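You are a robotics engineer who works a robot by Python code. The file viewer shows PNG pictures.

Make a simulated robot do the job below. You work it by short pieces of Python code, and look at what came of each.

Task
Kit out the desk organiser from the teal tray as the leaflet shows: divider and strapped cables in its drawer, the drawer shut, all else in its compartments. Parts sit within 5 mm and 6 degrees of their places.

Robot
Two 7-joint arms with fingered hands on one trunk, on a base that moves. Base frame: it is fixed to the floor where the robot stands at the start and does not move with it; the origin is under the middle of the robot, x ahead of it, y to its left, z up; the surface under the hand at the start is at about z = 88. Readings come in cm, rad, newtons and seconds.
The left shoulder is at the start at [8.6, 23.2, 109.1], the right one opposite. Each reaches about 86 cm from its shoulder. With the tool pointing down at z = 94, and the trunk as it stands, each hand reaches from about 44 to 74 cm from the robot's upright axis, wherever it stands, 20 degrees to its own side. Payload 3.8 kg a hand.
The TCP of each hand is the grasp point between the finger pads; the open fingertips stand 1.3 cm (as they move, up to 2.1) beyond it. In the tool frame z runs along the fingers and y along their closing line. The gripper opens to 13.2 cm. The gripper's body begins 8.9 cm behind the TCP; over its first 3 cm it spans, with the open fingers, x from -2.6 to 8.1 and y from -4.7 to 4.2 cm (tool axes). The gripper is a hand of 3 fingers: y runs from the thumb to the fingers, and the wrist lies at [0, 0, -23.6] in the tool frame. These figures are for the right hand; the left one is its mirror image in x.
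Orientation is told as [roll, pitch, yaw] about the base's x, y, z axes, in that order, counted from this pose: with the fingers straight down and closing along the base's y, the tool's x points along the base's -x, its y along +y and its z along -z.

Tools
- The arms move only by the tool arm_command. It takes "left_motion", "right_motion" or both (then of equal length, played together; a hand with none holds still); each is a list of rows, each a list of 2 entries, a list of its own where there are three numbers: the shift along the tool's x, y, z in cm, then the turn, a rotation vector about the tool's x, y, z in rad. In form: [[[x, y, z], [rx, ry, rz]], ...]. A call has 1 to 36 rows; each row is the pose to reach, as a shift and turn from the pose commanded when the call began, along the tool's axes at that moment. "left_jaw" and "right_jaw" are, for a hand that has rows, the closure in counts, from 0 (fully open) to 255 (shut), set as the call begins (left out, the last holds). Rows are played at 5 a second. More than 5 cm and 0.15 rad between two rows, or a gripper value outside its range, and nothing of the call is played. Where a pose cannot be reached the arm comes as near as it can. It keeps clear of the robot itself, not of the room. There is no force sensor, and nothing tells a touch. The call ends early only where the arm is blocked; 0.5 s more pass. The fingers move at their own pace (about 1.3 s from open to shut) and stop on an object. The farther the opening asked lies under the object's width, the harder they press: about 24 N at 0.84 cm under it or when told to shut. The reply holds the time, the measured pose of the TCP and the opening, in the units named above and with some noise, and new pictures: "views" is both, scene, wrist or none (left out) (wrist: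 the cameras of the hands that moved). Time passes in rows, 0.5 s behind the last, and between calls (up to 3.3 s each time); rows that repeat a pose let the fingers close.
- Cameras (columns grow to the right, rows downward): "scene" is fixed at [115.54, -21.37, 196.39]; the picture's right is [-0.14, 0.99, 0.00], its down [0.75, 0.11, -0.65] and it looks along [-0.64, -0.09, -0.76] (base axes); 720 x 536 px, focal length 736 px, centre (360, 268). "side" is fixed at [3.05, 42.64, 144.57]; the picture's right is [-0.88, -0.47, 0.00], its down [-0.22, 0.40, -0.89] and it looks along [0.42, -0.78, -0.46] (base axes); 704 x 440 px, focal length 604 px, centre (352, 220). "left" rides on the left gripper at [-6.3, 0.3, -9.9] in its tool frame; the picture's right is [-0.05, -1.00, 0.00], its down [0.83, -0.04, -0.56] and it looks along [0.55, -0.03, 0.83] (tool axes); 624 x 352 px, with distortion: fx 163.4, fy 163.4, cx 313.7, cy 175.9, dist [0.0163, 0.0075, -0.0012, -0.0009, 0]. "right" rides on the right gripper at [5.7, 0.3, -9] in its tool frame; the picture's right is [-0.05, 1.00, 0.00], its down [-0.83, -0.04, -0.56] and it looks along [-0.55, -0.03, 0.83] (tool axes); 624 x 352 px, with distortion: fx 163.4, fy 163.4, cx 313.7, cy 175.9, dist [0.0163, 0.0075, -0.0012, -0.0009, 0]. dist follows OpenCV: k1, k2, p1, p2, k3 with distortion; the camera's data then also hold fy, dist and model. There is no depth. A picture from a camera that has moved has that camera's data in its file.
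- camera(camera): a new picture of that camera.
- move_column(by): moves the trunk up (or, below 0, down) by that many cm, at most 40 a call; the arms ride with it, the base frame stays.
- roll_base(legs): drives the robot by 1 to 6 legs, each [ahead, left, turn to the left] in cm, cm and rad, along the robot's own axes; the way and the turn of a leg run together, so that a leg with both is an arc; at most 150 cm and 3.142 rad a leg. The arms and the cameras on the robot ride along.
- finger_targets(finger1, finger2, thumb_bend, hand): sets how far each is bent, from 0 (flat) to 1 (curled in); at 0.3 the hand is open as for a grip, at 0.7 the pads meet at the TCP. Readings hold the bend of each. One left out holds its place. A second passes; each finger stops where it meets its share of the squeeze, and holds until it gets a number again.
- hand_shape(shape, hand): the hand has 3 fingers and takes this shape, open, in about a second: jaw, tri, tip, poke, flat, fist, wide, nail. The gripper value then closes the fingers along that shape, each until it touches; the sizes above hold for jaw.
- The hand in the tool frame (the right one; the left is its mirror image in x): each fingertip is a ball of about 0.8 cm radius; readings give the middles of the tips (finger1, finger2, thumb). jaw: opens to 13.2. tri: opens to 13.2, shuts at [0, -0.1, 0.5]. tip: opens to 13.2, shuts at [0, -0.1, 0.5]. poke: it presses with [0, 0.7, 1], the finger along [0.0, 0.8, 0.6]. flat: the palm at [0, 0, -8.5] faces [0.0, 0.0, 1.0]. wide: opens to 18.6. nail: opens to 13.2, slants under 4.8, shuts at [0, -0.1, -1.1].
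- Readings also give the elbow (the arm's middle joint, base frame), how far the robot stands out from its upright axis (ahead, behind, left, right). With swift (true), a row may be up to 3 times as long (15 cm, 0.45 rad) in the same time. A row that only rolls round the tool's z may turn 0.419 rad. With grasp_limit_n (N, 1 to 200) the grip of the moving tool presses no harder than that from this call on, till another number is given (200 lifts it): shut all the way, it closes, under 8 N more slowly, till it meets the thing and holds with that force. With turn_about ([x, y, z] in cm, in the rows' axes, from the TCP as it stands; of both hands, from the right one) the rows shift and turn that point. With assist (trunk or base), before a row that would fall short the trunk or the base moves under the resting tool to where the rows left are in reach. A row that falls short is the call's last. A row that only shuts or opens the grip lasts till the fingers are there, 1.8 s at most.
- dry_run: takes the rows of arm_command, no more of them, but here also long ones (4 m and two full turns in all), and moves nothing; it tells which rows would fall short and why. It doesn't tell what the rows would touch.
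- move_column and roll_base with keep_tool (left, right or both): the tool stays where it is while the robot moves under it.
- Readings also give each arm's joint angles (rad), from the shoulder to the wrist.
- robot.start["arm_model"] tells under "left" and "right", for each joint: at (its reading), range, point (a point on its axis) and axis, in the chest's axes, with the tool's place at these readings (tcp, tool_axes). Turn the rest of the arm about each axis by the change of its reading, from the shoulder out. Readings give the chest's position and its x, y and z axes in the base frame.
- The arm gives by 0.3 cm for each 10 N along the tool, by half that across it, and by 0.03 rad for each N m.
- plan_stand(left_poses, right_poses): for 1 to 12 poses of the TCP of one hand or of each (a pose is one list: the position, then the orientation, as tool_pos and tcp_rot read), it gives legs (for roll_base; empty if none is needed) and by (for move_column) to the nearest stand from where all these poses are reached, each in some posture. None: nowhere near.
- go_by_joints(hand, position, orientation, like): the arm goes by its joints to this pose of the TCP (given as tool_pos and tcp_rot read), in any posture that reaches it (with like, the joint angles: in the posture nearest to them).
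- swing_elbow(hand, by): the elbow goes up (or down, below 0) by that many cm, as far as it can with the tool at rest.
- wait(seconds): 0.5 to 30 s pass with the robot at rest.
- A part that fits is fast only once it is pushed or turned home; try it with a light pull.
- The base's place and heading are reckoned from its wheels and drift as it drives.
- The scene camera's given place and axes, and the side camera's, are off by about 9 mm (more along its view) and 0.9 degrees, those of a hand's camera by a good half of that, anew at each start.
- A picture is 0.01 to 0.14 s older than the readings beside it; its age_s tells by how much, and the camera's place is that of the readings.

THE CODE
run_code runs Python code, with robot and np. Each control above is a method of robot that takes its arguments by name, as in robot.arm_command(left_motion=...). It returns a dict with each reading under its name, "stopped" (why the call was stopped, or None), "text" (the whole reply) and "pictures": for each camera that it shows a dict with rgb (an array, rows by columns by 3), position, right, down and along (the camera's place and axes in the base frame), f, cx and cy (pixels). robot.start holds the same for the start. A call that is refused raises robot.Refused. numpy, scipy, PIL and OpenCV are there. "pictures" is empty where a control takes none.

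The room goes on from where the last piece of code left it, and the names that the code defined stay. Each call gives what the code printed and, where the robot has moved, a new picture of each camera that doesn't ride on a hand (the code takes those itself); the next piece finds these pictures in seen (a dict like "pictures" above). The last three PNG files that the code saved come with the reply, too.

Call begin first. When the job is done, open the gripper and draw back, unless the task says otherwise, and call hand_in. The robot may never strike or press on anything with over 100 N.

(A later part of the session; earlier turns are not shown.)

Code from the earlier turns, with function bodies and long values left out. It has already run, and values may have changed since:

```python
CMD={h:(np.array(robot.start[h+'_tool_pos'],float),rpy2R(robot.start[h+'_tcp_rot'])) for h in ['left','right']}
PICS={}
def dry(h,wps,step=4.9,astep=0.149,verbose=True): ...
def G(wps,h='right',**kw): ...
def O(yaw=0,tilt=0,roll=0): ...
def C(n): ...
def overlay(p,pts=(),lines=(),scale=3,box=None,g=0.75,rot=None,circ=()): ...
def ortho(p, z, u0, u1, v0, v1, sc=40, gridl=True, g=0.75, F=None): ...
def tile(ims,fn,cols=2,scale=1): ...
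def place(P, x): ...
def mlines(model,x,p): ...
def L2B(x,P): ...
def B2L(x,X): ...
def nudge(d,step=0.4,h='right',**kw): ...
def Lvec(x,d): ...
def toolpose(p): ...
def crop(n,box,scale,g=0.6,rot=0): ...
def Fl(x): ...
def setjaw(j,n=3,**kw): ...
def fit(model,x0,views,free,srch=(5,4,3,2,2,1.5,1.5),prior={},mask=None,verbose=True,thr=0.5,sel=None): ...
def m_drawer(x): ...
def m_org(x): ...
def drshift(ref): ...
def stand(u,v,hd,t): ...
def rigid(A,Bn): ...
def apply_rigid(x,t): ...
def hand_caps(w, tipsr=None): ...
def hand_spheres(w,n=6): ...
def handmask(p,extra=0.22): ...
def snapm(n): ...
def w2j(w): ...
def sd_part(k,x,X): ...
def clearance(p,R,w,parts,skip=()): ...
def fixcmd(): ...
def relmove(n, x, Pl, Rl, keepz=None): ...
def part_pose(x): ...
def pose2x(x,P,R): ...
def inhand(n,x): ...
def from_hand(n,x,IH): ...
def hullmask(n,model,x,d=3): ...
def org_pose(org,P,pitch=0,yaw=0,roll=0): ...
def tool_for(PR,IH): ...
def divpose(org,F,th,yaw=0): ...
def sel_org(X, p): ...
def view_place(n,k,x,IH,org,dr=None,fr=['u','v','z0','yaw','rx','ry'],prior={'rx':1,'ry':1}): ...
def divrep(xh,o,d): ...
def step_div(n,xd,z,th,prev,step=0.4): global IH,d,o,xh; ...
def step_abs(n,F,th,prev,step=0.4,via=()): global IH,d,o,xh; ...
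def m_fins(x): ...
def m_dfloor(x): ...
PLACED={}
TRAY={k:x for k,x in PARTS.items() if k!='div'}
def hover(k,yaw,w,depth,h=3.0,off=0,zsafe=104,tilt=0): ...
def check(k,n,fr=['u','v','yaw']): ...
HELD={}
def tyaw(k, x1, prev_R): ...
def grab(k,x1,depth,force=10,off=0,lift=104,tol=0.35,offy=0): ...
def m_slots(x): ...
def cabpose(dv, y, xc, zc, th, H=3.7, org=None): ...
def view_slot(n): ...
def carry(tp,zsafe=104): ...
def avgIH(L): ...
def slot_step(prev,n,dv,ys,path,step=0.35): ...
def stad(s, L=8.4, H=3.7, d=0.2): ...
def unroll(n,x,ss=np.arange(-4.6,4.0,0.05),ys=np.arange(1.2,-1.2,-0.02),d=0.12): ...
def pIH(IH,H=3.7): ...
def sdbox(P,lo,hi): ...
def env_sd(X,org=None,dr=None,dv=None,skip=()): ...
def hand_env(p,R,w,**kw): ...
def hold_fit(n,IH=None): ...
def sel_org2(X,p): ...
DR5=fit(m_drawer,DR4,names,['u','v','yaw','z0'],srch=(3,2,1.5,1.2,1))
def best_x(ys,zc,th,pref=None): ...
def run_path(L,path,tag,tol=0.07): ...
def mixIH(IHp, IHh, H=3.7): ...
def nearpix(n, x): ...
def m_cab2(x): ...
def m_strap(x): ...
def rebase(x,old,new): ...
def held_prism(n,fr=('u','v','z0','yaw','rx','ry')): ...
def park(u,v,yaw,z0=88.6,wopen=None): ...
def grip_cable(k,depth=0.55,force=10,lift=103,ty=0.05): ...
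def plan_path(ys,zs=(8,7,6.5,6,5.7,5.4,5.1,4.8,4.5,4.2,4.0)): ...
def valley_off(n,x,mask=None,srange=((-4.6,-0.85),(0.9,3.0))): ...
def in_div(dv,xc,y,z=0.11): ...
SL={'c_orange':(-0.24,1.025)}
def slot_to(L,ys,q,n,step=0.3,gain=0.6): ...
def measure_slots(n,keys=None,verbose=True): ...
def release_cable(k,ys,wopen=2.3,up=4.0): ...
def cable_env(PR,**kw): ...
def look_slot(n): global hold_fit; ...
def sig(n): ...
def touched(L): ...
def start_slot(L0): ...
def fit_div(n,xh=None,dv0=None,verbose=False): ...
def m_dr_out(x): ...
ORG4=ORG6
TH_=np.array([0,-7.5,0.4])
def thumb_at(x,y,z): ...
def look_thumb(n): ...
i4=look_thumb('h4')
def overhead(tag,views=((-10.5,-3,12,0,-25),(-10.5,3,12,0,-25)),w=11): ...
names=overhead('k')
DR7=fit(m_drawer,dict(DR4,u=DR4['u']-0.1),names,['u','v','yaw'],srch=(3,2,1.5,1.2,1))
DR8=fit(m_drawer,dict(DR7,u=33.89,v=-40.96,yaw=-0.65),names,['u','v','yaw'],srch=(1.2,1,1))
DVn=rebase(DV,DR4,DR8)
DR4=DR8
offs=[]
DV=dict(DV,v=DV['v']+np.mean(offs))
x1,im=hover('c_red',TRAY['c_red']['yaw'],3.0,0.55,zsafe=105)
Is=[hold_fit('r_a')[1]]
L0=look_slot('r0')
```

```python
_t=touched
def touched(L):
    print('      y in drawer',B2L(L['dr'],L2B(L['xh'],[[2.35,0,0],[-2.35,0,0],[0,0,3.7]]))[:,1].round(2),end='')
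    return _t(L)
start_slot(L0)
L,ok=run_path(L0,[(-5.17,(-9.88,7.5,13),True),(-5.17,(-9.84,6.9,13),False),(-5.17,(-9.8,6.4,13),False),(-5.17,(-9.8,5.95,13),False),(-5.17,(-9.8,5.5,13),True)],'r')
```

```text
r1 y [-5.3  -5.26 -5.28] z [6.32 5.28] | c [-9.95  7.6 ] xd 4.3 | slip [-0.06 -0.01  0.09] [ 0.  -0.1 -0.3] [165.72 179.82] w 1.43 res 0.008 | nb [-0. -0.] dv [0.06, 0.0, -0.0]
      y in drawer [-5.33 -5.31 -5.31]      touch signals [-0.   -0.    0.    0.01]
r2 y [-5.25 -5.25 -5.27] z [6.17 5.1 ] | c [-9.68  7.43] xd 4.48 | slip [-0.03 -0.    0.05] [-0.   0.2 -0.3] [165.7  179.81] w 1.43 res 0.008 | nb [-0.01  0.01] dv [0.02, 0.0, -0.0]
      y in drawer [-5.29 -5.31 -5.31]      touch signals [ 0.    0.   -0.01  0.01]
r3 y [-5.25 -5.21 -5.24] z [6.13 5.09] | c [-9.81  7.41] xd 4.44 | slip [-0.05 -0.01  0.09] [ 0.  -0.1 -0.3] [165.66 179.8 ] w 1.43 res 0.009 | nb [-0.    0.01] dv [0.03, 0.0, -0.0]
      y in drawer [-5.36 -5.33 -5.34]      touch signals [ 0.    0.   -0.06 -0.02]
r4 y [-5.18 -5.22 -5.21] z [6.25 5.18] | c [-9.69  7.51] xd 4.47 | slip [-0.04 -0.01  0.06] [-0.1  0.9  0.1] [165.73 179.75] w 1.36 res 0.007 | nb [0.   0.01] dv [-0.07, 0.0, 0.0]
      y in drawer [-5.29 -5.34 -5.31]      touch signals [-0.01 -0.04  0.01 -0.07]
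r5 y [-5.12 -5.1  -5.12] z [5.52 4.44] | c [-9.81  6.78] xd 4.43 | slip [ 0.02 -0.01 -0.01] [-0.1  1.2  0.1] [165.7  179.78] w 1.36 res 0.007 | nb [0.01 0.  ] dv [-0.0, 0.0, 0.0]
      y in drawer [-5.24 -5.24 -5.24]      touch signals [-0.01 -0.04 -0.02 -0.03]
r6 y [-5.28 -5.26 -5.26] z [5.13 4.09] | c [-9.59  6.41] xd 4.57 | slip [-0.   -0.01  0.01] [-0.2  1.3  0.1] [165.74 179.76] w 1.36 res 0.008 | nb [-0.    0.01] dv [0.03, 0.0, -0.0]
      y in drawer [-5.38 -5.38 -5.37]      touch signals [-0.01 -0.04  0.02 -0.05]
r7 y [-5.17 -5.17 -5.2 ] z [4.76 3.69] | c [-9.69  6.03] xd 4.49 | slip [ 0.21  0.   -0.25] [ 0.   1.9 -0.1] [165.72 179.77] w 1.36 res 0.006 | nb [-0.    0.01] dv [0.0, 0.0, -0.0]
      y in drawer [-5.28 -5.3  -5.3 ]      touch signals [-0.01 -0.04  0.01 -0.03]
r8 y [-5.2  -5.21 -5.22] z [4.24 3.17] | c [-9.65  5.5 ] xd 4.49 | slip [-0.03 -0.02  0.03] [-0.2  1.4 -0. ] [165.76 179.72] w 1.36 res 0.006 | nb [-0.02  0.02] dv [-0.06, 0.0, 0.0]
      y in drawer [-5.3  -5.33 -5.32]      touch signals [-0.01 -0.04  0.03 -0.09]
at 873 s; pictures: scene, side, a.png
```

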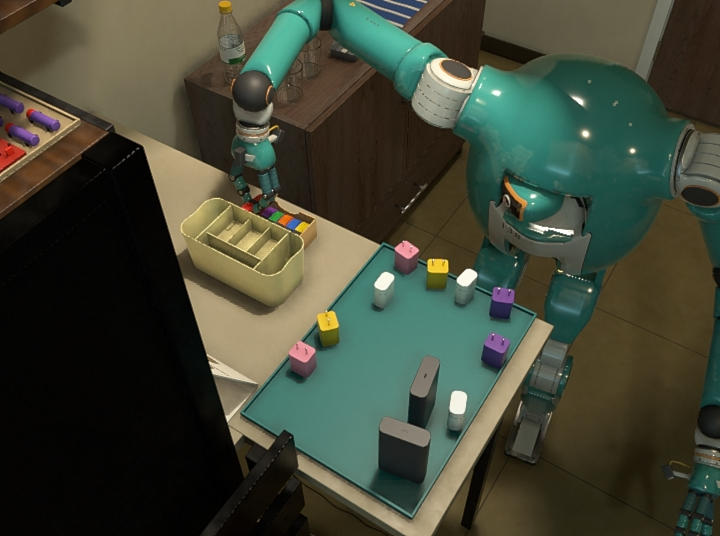

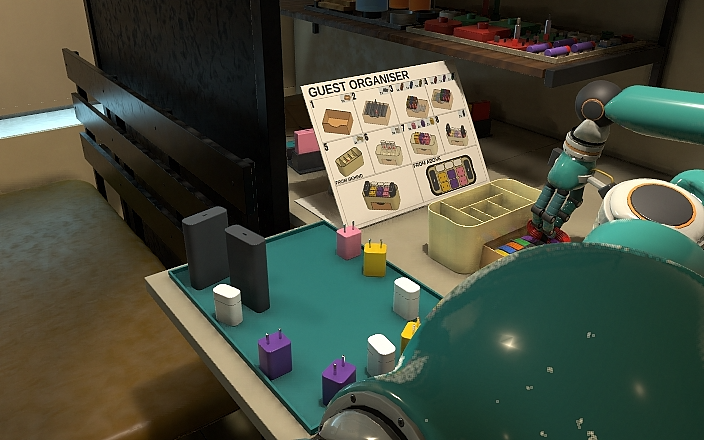

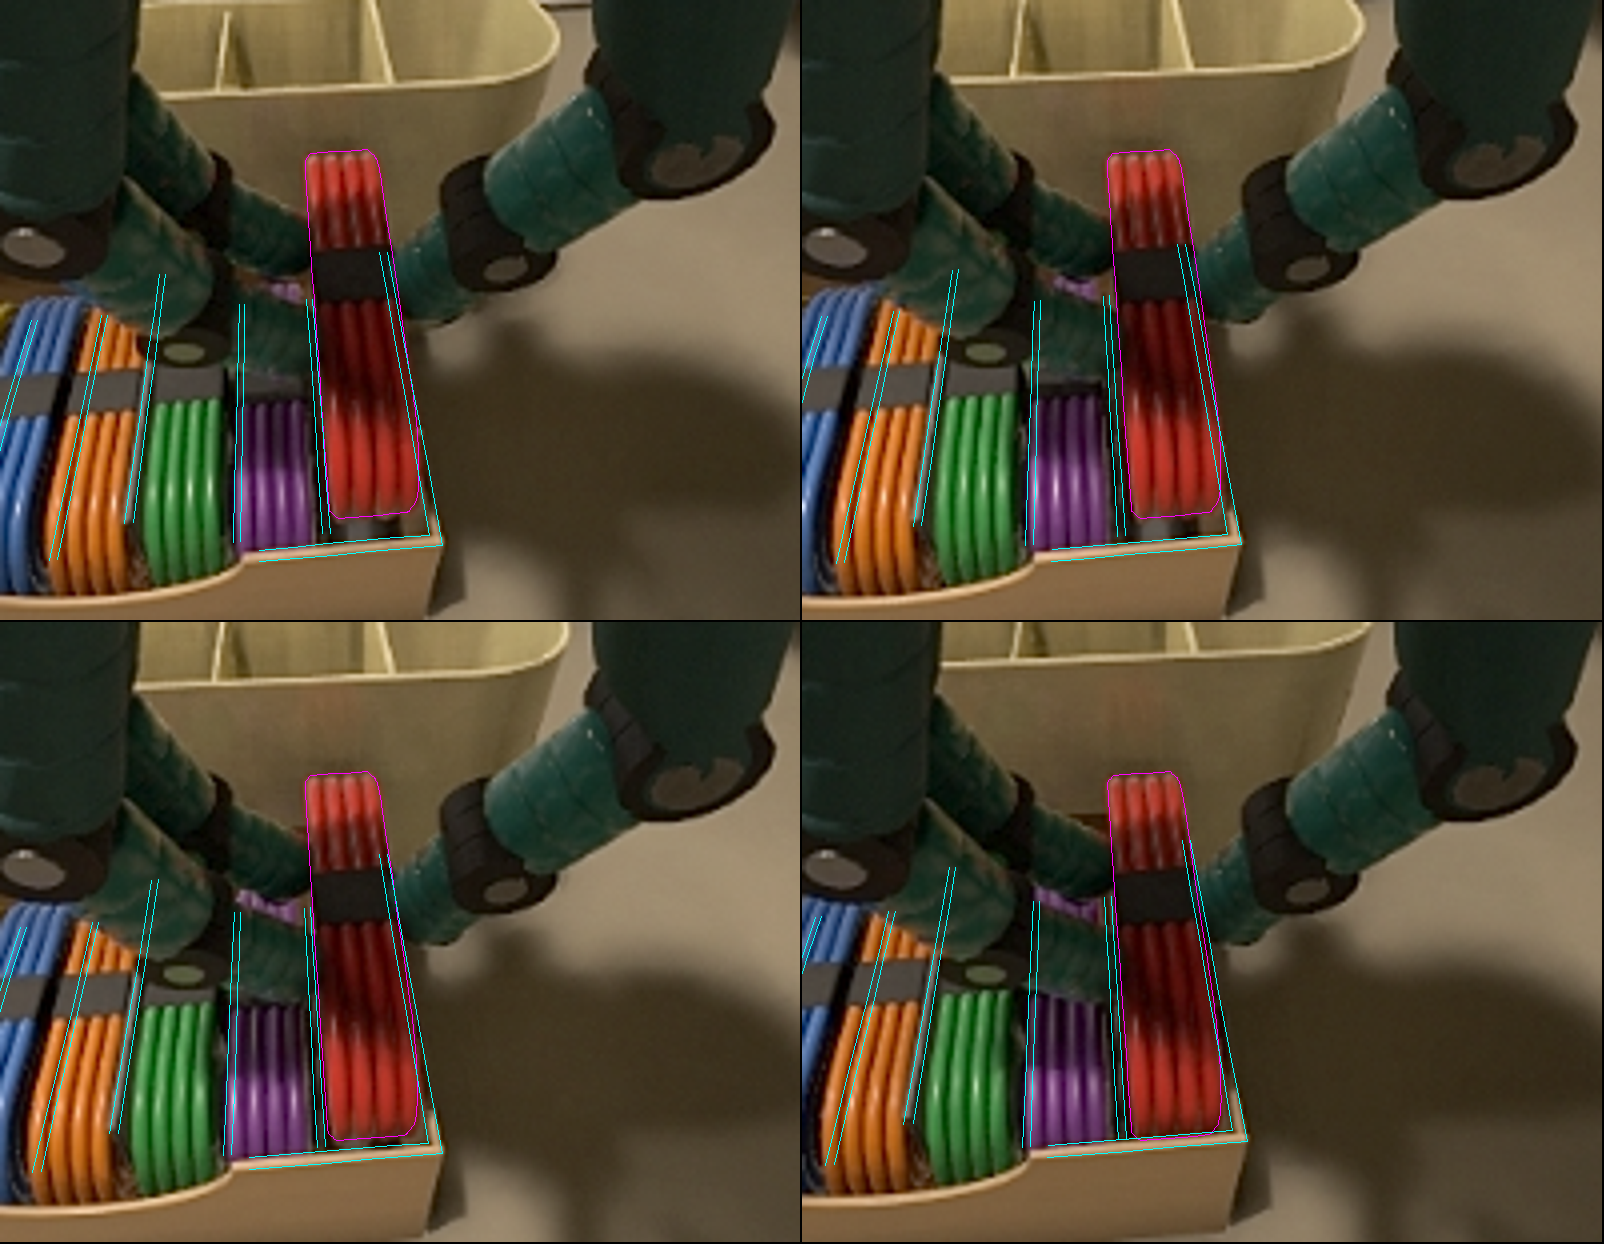

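```python
def touched(L):
    d=sig(L['n'])-HELD['sig']; print('      y in drawer',B2L(L['dr'],L2B(L['xh'],[[2.35,0,0],[-2.35,0,0],[0,0,3.7]]))[:,1].round(2),'signals',d.round(2))
    return abs(d[0])>0.06 or abs(d[2]+d[3])/2>0.45
L,ok=run_path(L,[(-5.21,(-9.78,5.15,13),False),(-5.21,(-9.78,4.9,13),False),(-5.21,(-9.77,4.72,12),False)],'r')
print(hand_env(*toolpose(L['n']),1.3))
```

```text
r9 y [-5.23 -5.23 -5.21] z [3.84 2.8 ] | c [-9.65  5.12] xd 4.48 | slip [-0.18 -0.03  0.25] [-0.3  0.4  0.1] [165.77 179.77] w 1.36 res 0.006 | nb [-0.    0.01] dv [0.04, 0.0, -0.0]
      y in drawer [-5.37 -5.37 -5.34] signals [-0.02 -0.04  0.03 -0.07]
r10 y [-5.21 -5.21 -5.23] z [3.73 2.69] | c [-9.65  5.01] xd 4.43 | slip [-0.31 -0.04  0.44] [-0.3 -0.6  0.3] [165.76 179.77] w 1.36 res 0.008 | nb [-0.01  0.01] dv [0.08, 0.0, -0.0]
      y in drawer [-5.3  -5.3  -5.31] signals [-0.01 -0.04  0.02 -0.07]
r11 y [-5.19 -5.24 -5.21] z [3.21 2.22] | c [-9.74  4.52] xd 4.46 | slip [-0.45 -0.06  0.67] [-0.4 -2.1  0.3] [165.8  179.83] w 1.36 res 0.007 | nb [-0.    0.02] dv [-0.04, 0.0, 0.0]
      y in drawer [-5.34 -5.39 -5.35] signals [-0.01 -0.04  0.02 -0.03]
{'side': 0.06, 'c_purple': 0.38, 'c_green': 1.44}
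at 876 s; pictures: scene, side, a.png
```

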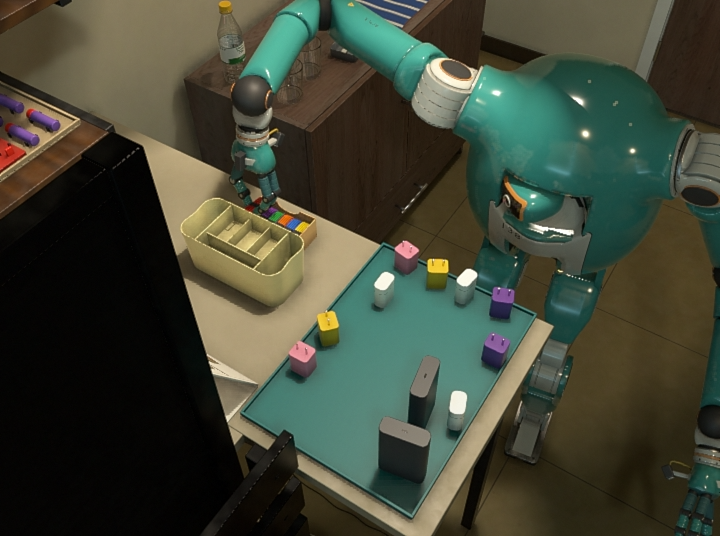

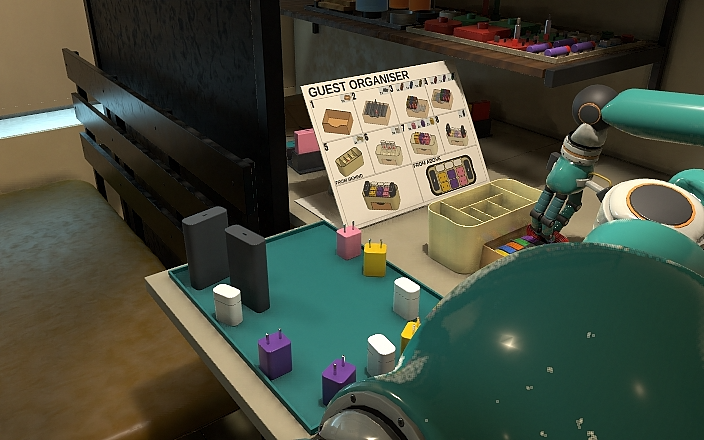

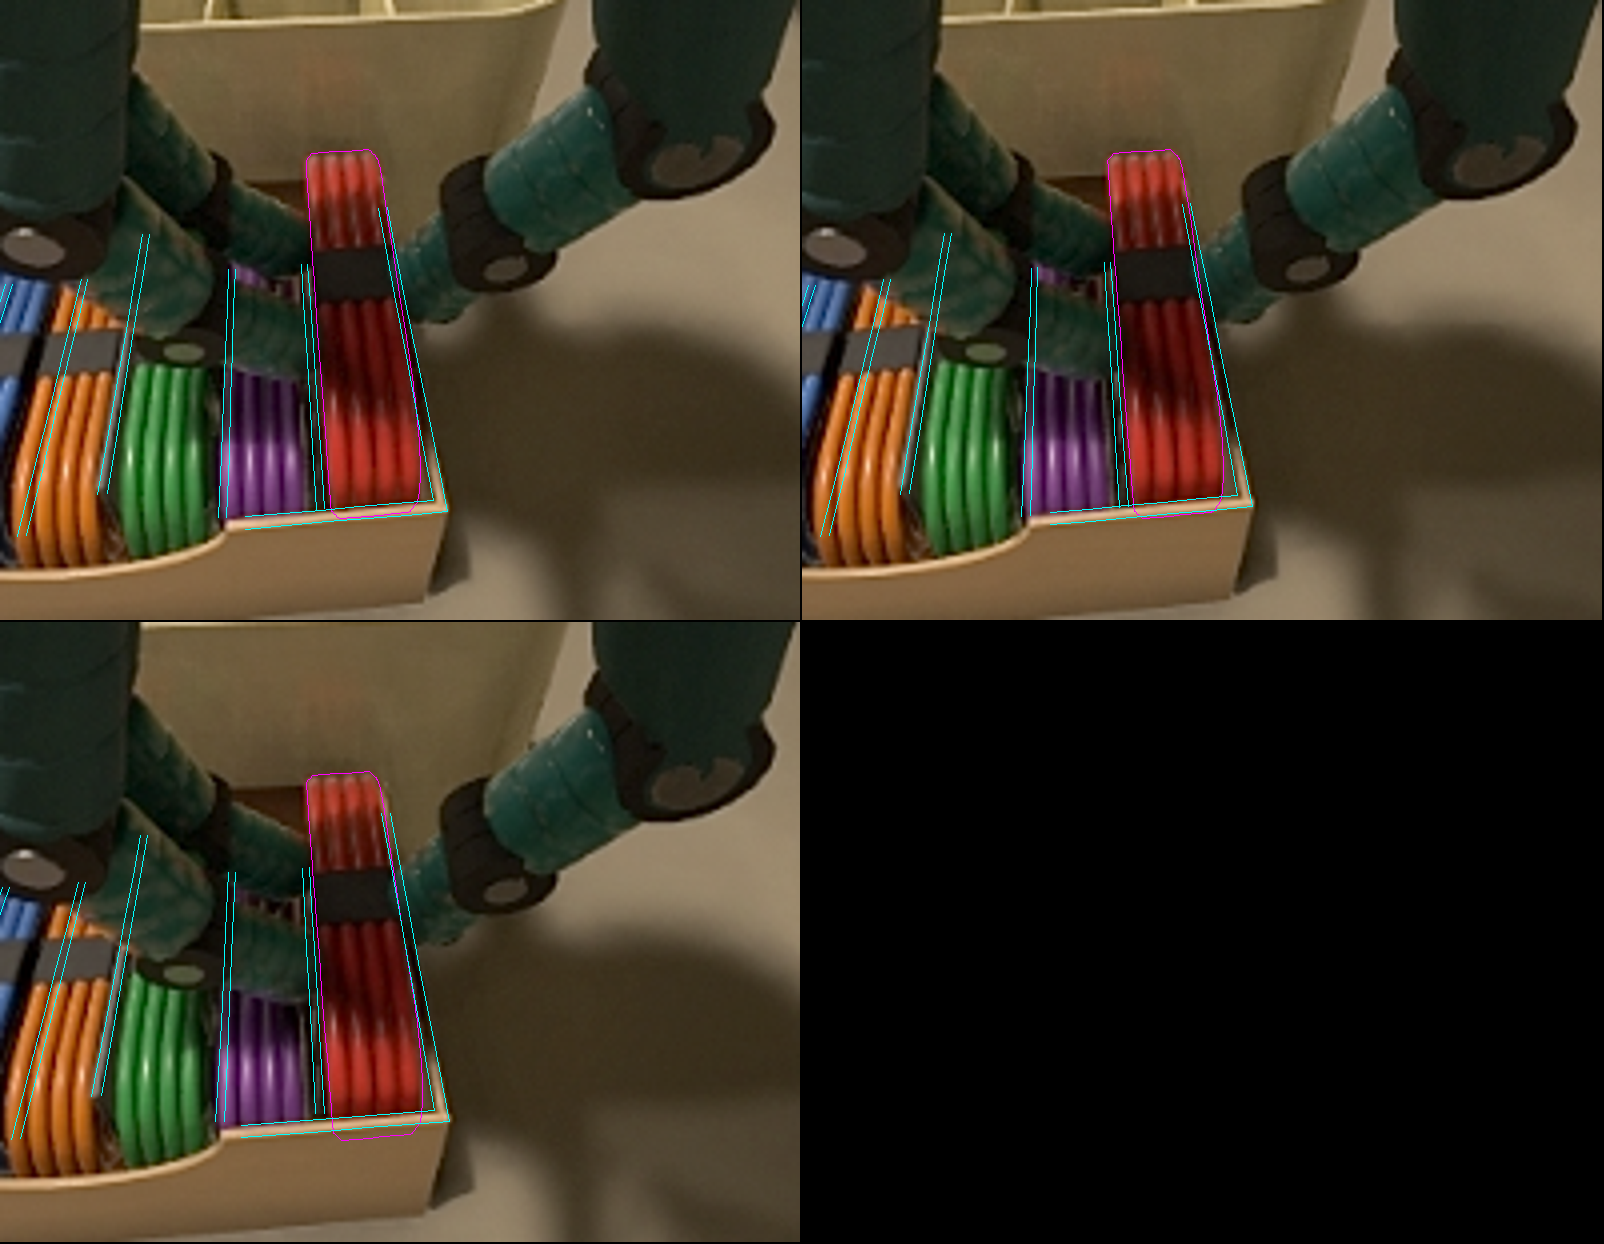

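```python
L,ok=run_path(L,[(-5.21,(-9.62,4.68,8),False)],'r')
print(hand_env(*toolpose(L['n']),1.3))
if ok: release_cable('c_red',-5.2,wopen=2.3)
```

```text
r12 y [-5.2  -5.21 -5.21] z [3.2  2.55] | c [-9.5   4.71] xd 4.67 | slip [ 0.02  0.   -0.03] [-0.   1.7  0.3] [165.7  179.74] w 1.36 res 0.006 | nb [0.   0.01] dv [0.06, 0.0, -0.0]
      y in drawer [-5.34 -5.36 -5.34] signals [-0.   -0.04 -0.01 -0.05]
{'side': 0.24, 'c_purple': 0.66, 'c_green': 1.61}
c_red_r0 c_orange in div [-0.32  1.03] x in drawer 4.6 q [ 0.99 38.  ]
c_red_r0 c_blue in div [-0.26  3.08] x in drawer 4.66 q [ 0.99 38.  ]
c_red_r0 c_yellow in div [-0.42  5.1 ] x in drawer 4.49 q [ 0.98 38.  ]
c_red_r0 c_green in div [-0.2  -1.01] x in drawer 4.73 q [ 0.99 38.  ]
c_red_r0 c_purple in div [-0.42 -3.02] x in drawer 4.51 q [ 0.95 32.  ]
c_red_r0 c_red in div [-0.53 -5.22] x in drawer 4.4 q [ 0.98 38.  ]
c_red_r1 c_orange in div [-0.25  1.05] x in drawer 4.63 q [ 0.98 38.  ]
c_red_r1 c_blue in div [-0.18  3.1 ] x in drawer 4.69 q [ 0.95 38.  ]
c_red_r1 c_yellow in div [-0.36  5.12] x in drawer 4.51 q [ 0.97 38.  ]
c_red_r1 c_green in div [-0.13 -1.01] x in drawer 4.76 q [ 0.99 38.  ]
c_red_r1 c_purple in div [-0.39 -3.02] x in drawer 4.5 q [ 0.95 38.  ]
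c_red_r1 c_red in div [-0.46 -5.22] x in drawer 4.44 q [ 0.98 38.  ]
dv [-0.07, 0.0, 0.0] dr [0.12, -0.05, -0.05, -0.15]
at 883 s; pictures: scene, side, a.png
```

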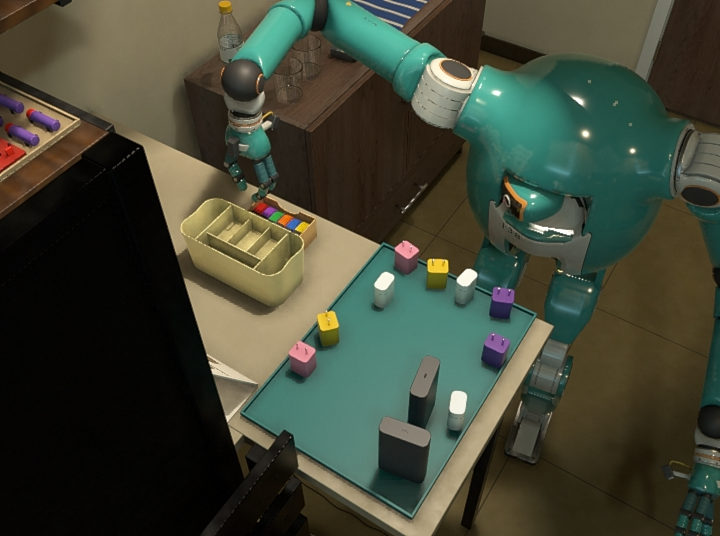

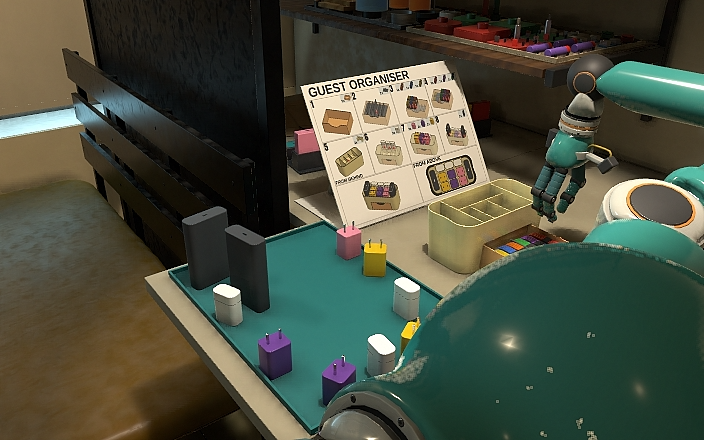

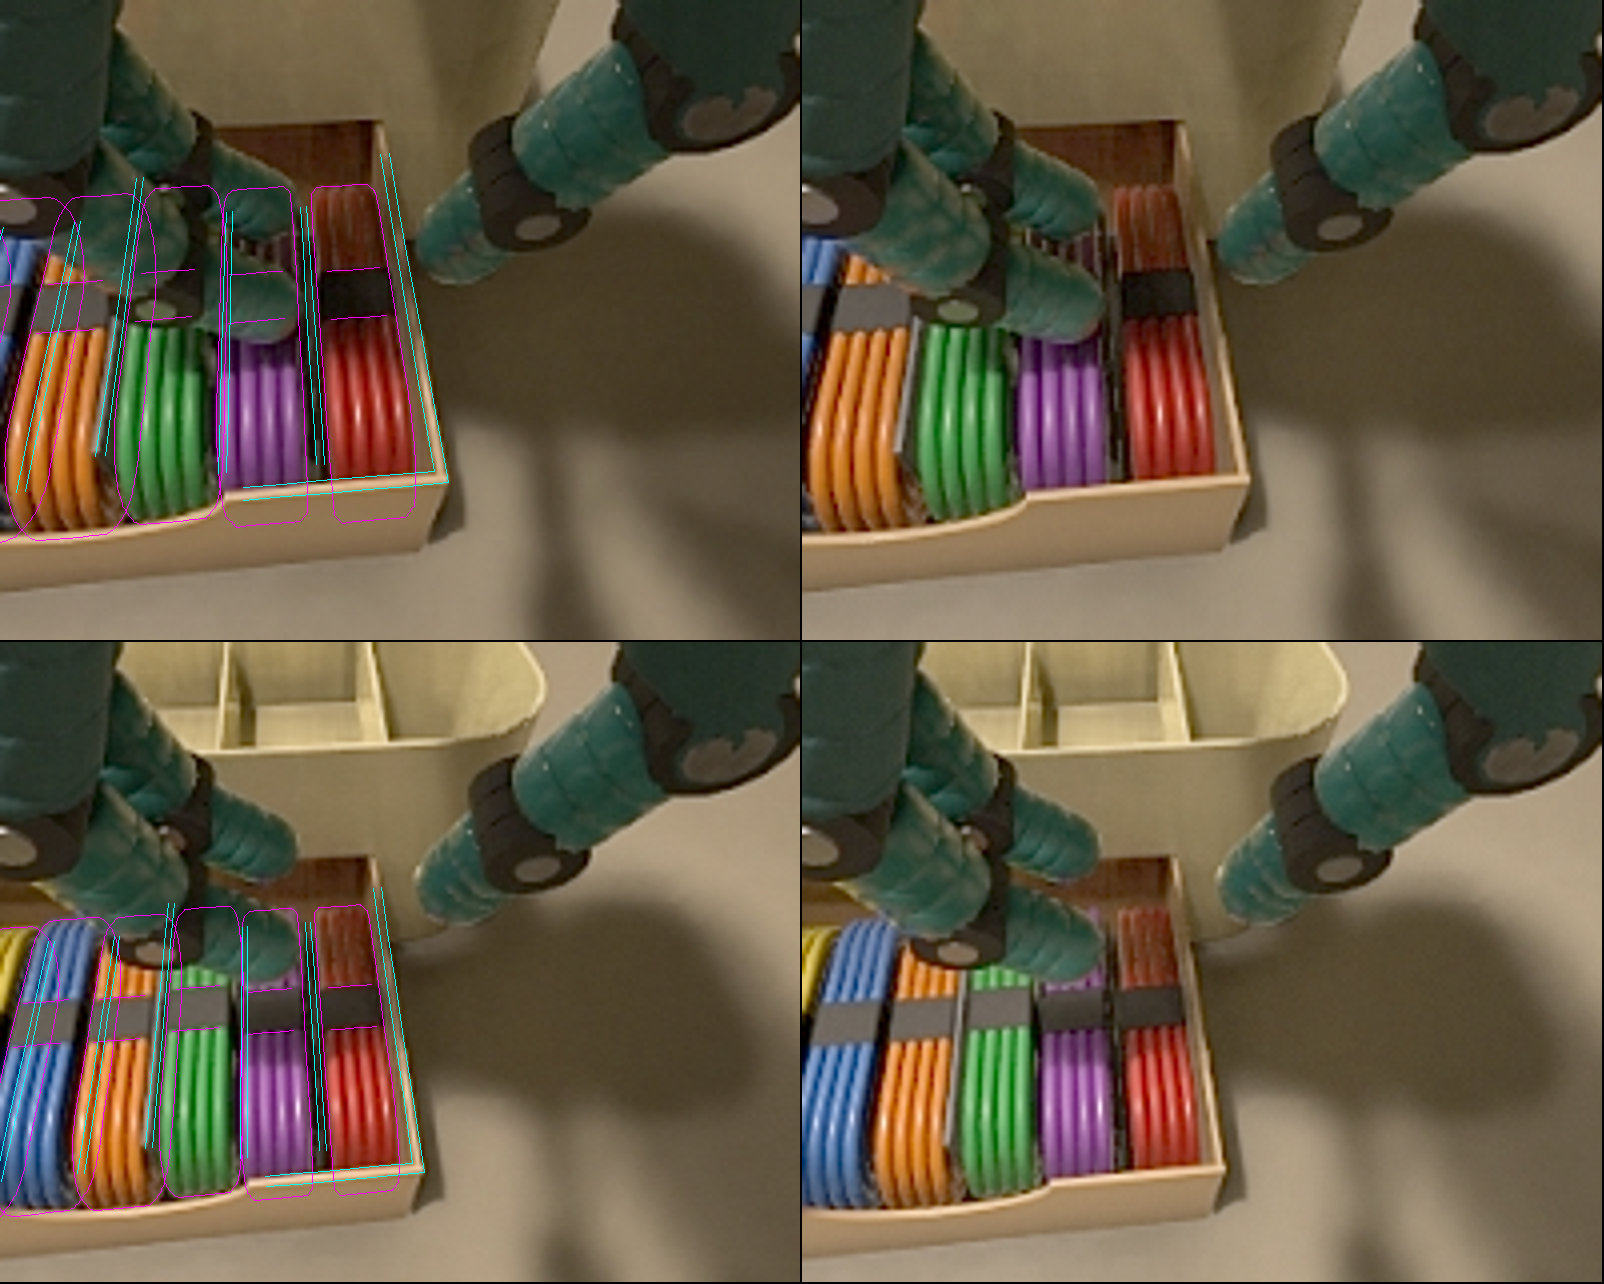

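```python
DRy=dict(DR4,u=34.09,v=-41.05,yaw=-0.15)
def m_corner(x):
    s=x['side']; P=[[x['xb'],s*6.35,4.6],[x['xb']-x['tp']*2.8,s*(6.35-x['tp']*2.8),1.8]]
    return place(np.array(P),dict(x,ry=-1.6)),False,[[0,1]]
ims=[]
for n,base,side in [('y0a',DRy,-1),('y3',DRy,-1),('y5',DRy,-1),('c_yellow_r0',DRy,-1),('c_yellow_r1',DRy,-1),('h1',dict(DRy,u=34.07),-1),('z1',dict(DRy,u=34.07),-1),('z0',dict(DRy,u=34.07),1),('w6',DR5,-1),('x3',DRy,-1)]:
    dr=fit(m_drawer,base,[n],['u','v'],srch=(2,1.5,1.2,1),verbose=False)
    out=[]
    for tp in (0,0.03):
        try: c=fit(m_corner,dict(dr,xb=9.7,tp=tp,side=side),[n],['xb'],srch=(4,3,2,1.5),verbose=False,thr=0.15); out.append(round(c['xb'],2))
        except Exception as e: out.append(None)
    print(n,out,[round(dr[a]-base[a],2) for a in 'uv'])
    if n in('y0a','c_yellow_r1','y5','x3'): ims.append(overlay(C(n),lines=mlines(m_corner,c,C(n))+[(l,(0,255,255)) for l in mlines(m_drawer,dr,C(n))],scale=5,box=(320,140,480,280),g=0.6))
tile(ims,'a.png')
```

```text
y0a [9.06, 9.05] [0.14, -0.09]
y3 [9.48, 9.47] [0.13, 0.12]
y5 [9.16, 9.16] [0.13, -0.04]
c_yellow_r0 [9.52, 9.51] [0.09, 0.06]
c_yellow_r1 [9.49, 9.48] [0.04, 0.07]
h1 [9.49, 9.47] [0.16, 0.11]
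z1 [9.38, 9.58] [0.01, 0.12]
z0 [9.65, 9.65] [-0.06, 0.04]
w6 [9.65, 9.67] [0.0, -0.02]
x3 [None, None] [0.03, -0.06]
at 883 s; pictures: a.png
```

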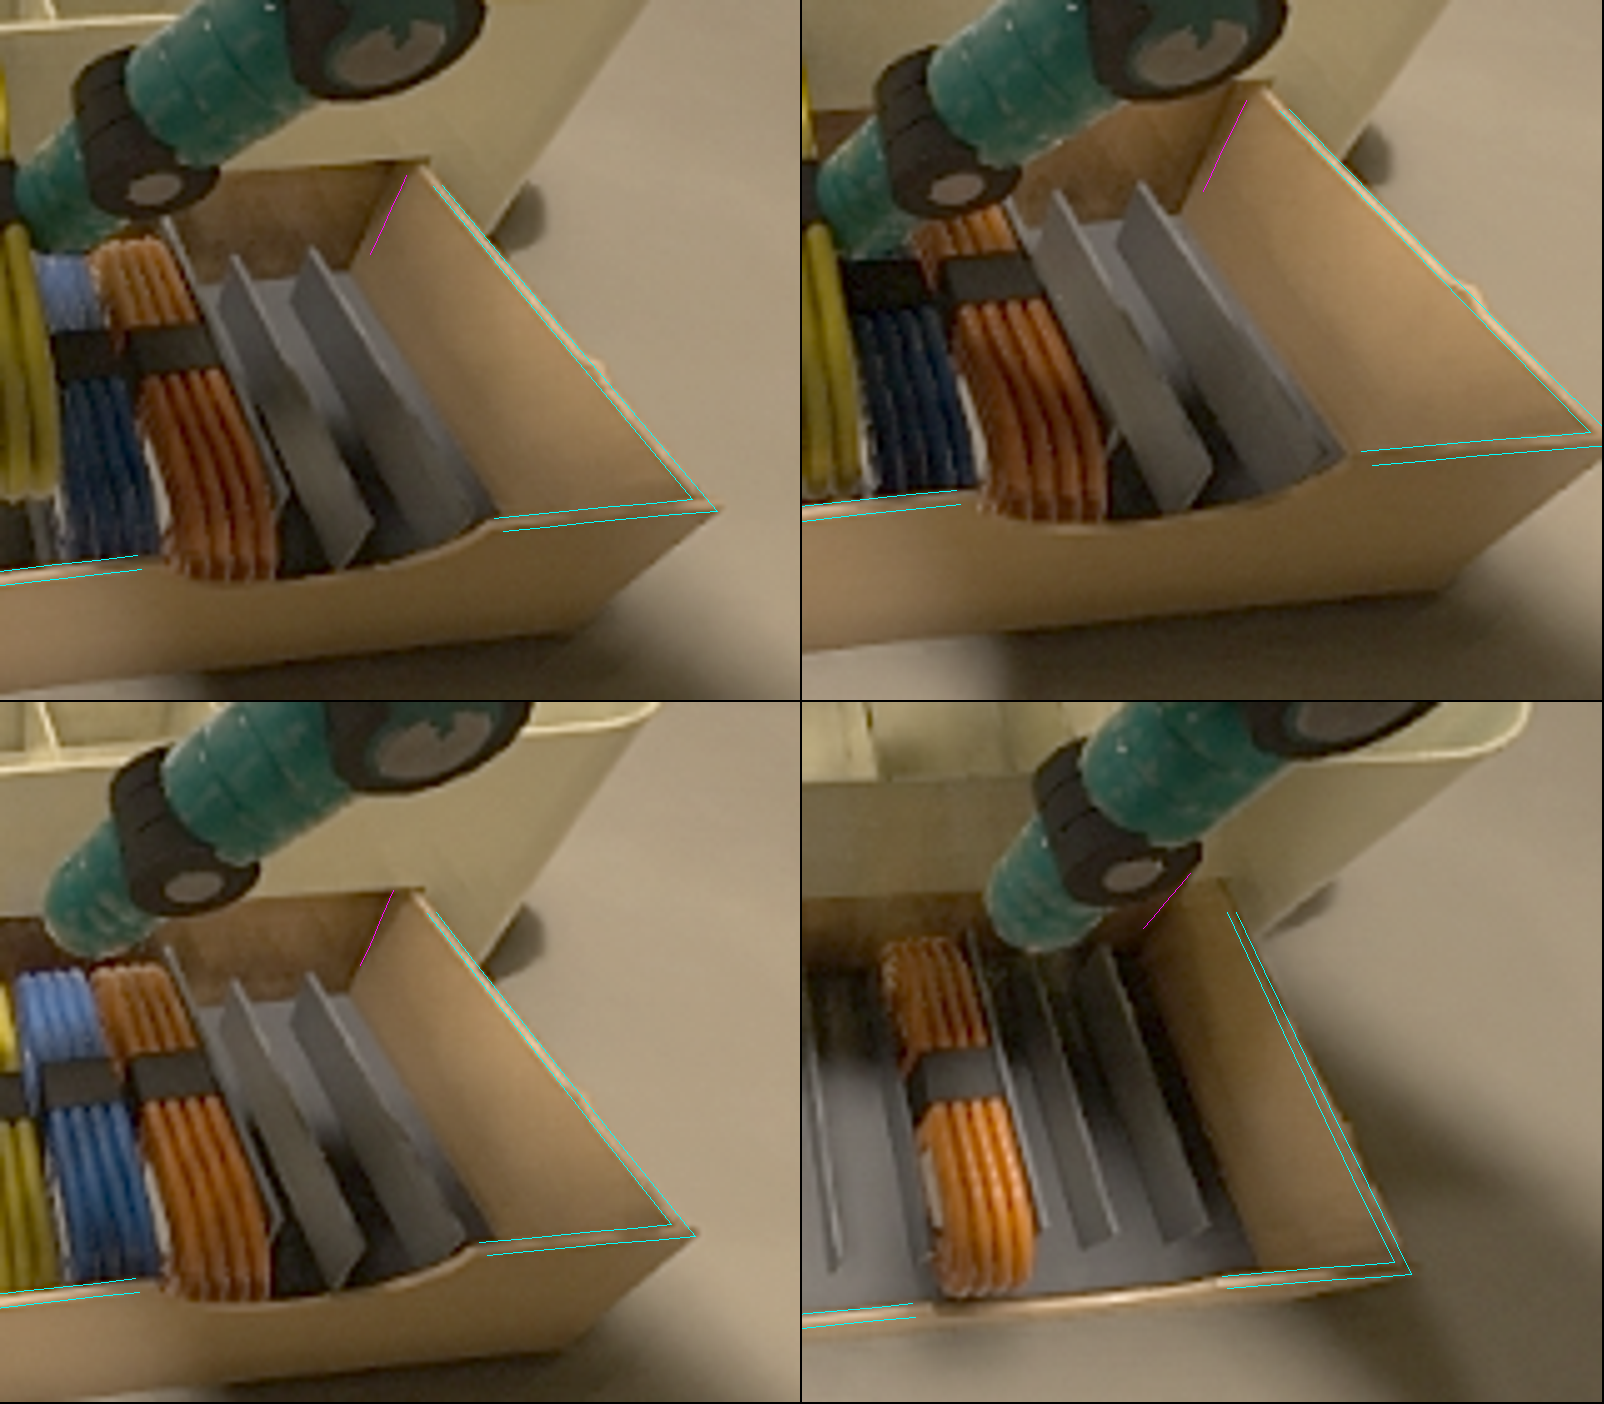

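```python
Rt=O(DR4['yaw'],0)
def straps(n):
    m0=PICS[n].get('mask'); dv,dr=fit_div(n); out={}
    for k,(xc,y) in SL.items():
        try:
            x=fit(m_strap,in_div(dv,xc,y),[n],['u'],srch=(4,3,2,1.5),verbose=False); out[k[2:]]=round(float(B2L(dv,L2B(x,[0,0,0]))[0]),2)
        except Exception: pass
    return out,round(float(dr['u']-DR4['u']),2)
def thumb_pos(n):
    P0,R=toolpose(n); return B2L(dict(DR4,z0=88),P0+R@np.array(PICS[n]['st']['right_fingertips'][2]))
def stroke(y,z,d,tag,x0=3.6):
    G([thumb_at(x0,y,z+0.9)],step=0.8,jaw=0,quiet=True); ts=[]
    snapm(tag+'a'); t=thumb_pos(tag+'a'); s0=straps(tag+'a')
    e=np.array([x0,y,z+0.9])-t; nudge(Lvec(DR4,[0,0.7*e[1],-0.9+0.7*e[2]]),0.15)
    snapm(tag+'b'); t1=thumb_pos(tag+'b'); s1=straps(tag+'b')
    nudge(Lvec(DR4,[d,0,d*0.028]),0.08); snapm(tag+'c'); t2=thumb_pos(tag+'c'); s2=straps(tag+'c')
    nudge([0,0,0.9],0.2); snapm(tag+'d'); s3=straps(tag+'d')
    print(t.round(2),s0); print(t1.round(2),s1); print(t2.round(2),s2); print('   up',s3)
    return [crop(tag+q,(260,120,460,275),4,g=0.6) for q in 'abcd']
fixcmd(); G([(CMD['right'][0]+[0,0,3],CMD['right'][1])],step=1.5,jaw=0,quiet=True); G([thumb_at(3.6,-5.15,11)],step=1.5,quiet=True)
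print(hand_env(*thumb_at(3.6,-5.15,5.45),13.2))
tile(stroke(-5.15,5.42,0.35,'d1'),'a.png')
```

```text
{'c_red': 0.07, 'side': 0.36, 'c_purple': 0.62}
[ 3.67 -5.23  6.22] ({'orange': -0.3, 'blue': -0.24, 'yellow': -0.42, 'green': -0.19, 'purple': -0.41, 'red': -0.49}, -0.01)
[ 3.8  -5.06  5.27] ({'orange': -0.28, 'blue': -0.19, 'yellow': -0.37, 'green': -0.15, 'purple': -0.39}, 0.07)
[ 4.05 -5.05  5.24] ({'orange': -0.39, 'blue': -0.3, 'yellow': -0.48, 'green': -0.25, 'purple': -0.48}, 0.01)
   up ({'orange': -0.35, 'blue': -0.28, 'yellow': -0.43, 'green': -0.21, 'purple': -0.43, 'red': -0.46}, -0.04)
at 893 s; pictures: scene, side, a.png
```

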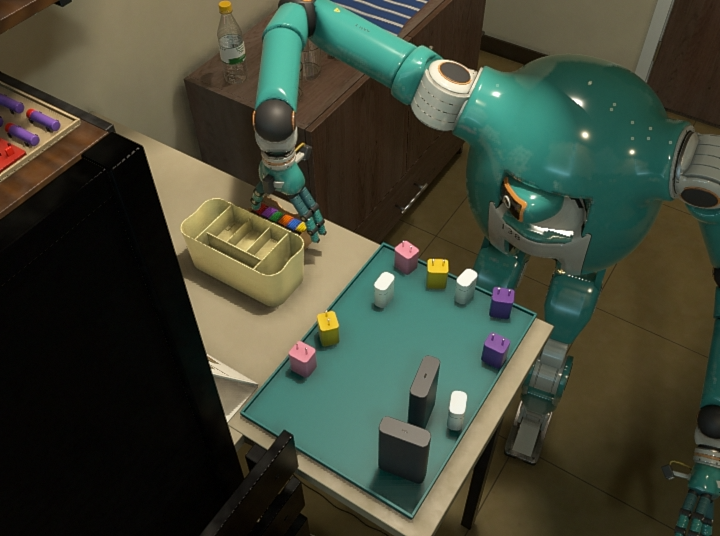

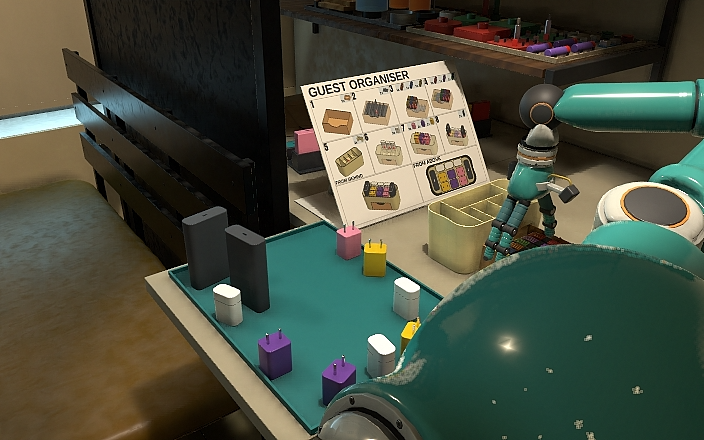

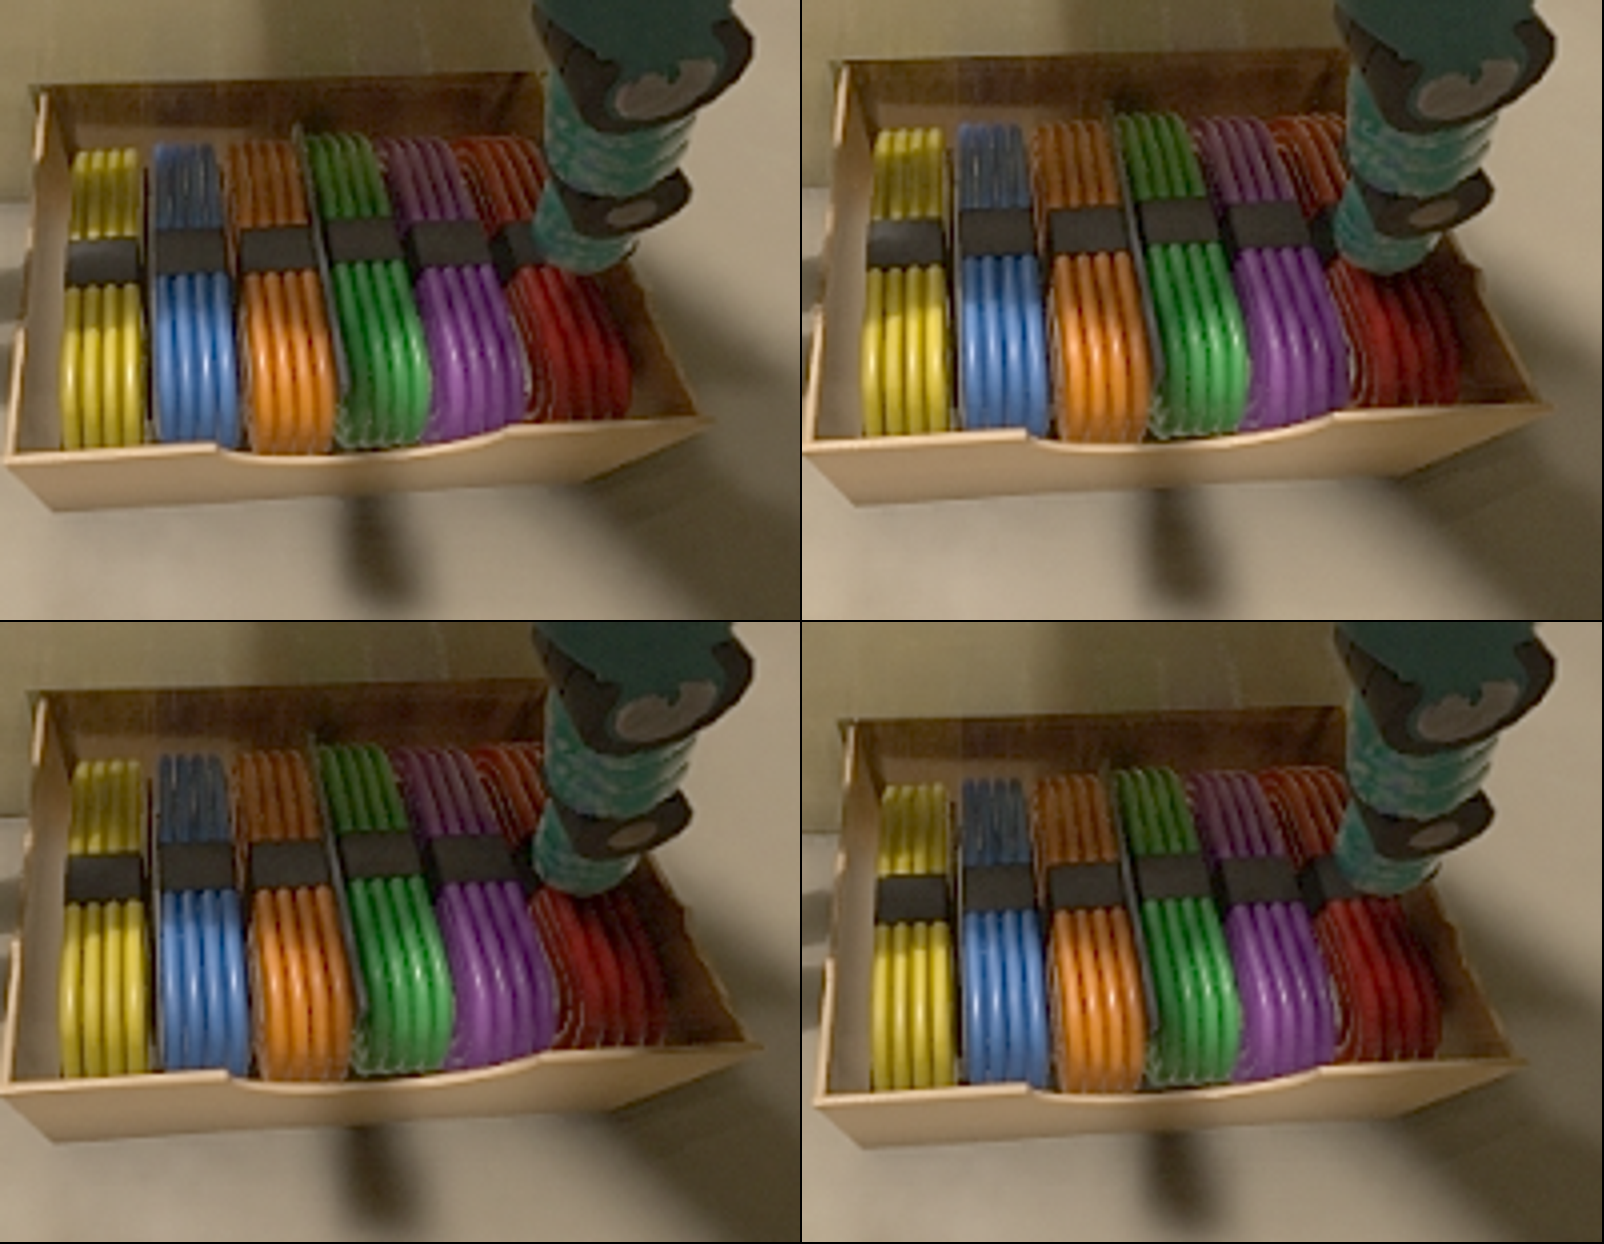

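```python
zc_prev=B2L(dict(DR4,z0=88),CMD['right'][0]+CMD['right'][1]@TH_)[2]-0.9; print('last commanded z',zc_prev)
def stroke(y,z,d,tag,x0=3.4):
    G([thumb_at(x0,y,z+0.9)],step=0.8,jaw=0,quiet=True)
    snapm(tag+'a'); t=thumb_pos(tag+'a'); s0=straps(tag+'a')
    nudge(Lvec(DR4,[0,0.6*(y-t[1]),-0.9]),0.15)
    snapm(tag+'b'); t1=thumb_pos(tag+'b'); s1=straps(tag+'b')
    nudge(Lvec(DR4,[d,0,d*0.028]),0.08); snapm(tag+'c'); t2=thumb_pos(tag+'c'); s2=straps(tag+'c')
    nudge([0,0,0.9],0.2); snapm(tag+'d'); s3=straps(tag+'d')
    print(t.round(2),s0); print(t1.round(2),s1); print(t2.round(2),s2); print('   up',s3)
    return [crop(tag+q,(260,120,460,275),4,g=0.6) for q in 'abcd']
tile(stroke(-5.15,zc_prev-0.2,0.35,'d2'),'a.png')
```

```text
last commanded z 5.502999771667906
[ 3.67 -5.    6.07] ({'orange': -0.18, 'blue': -0.09, 'yellow': -0.27, 'green': -0.02, 'purple': -0.27, 'red': -0.26}, 0.14)
[ 3.57 -5.19  5.23] ({'orange': -0.28, 'blue': -0.19, 'yellow': -0.37, 'green': -0.13, 'purple': -0.35, 'red': -0.36}, 0.06)
[ 4.08 -5.21  5.02] ({'orange': -0.29, 'blue': -0.21, 'yellow': -0.39, 'green': -0.13, 'purple': -0.37}, 0.12)
   up ({'orange': -0.27, 'blue': -0.19, 'yellow': -0.38, 'green': -0.13, 'purple': -0.34, 'red': 0.06}, 0.12)
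at 901 s; pictures: scene, side, a.png
```

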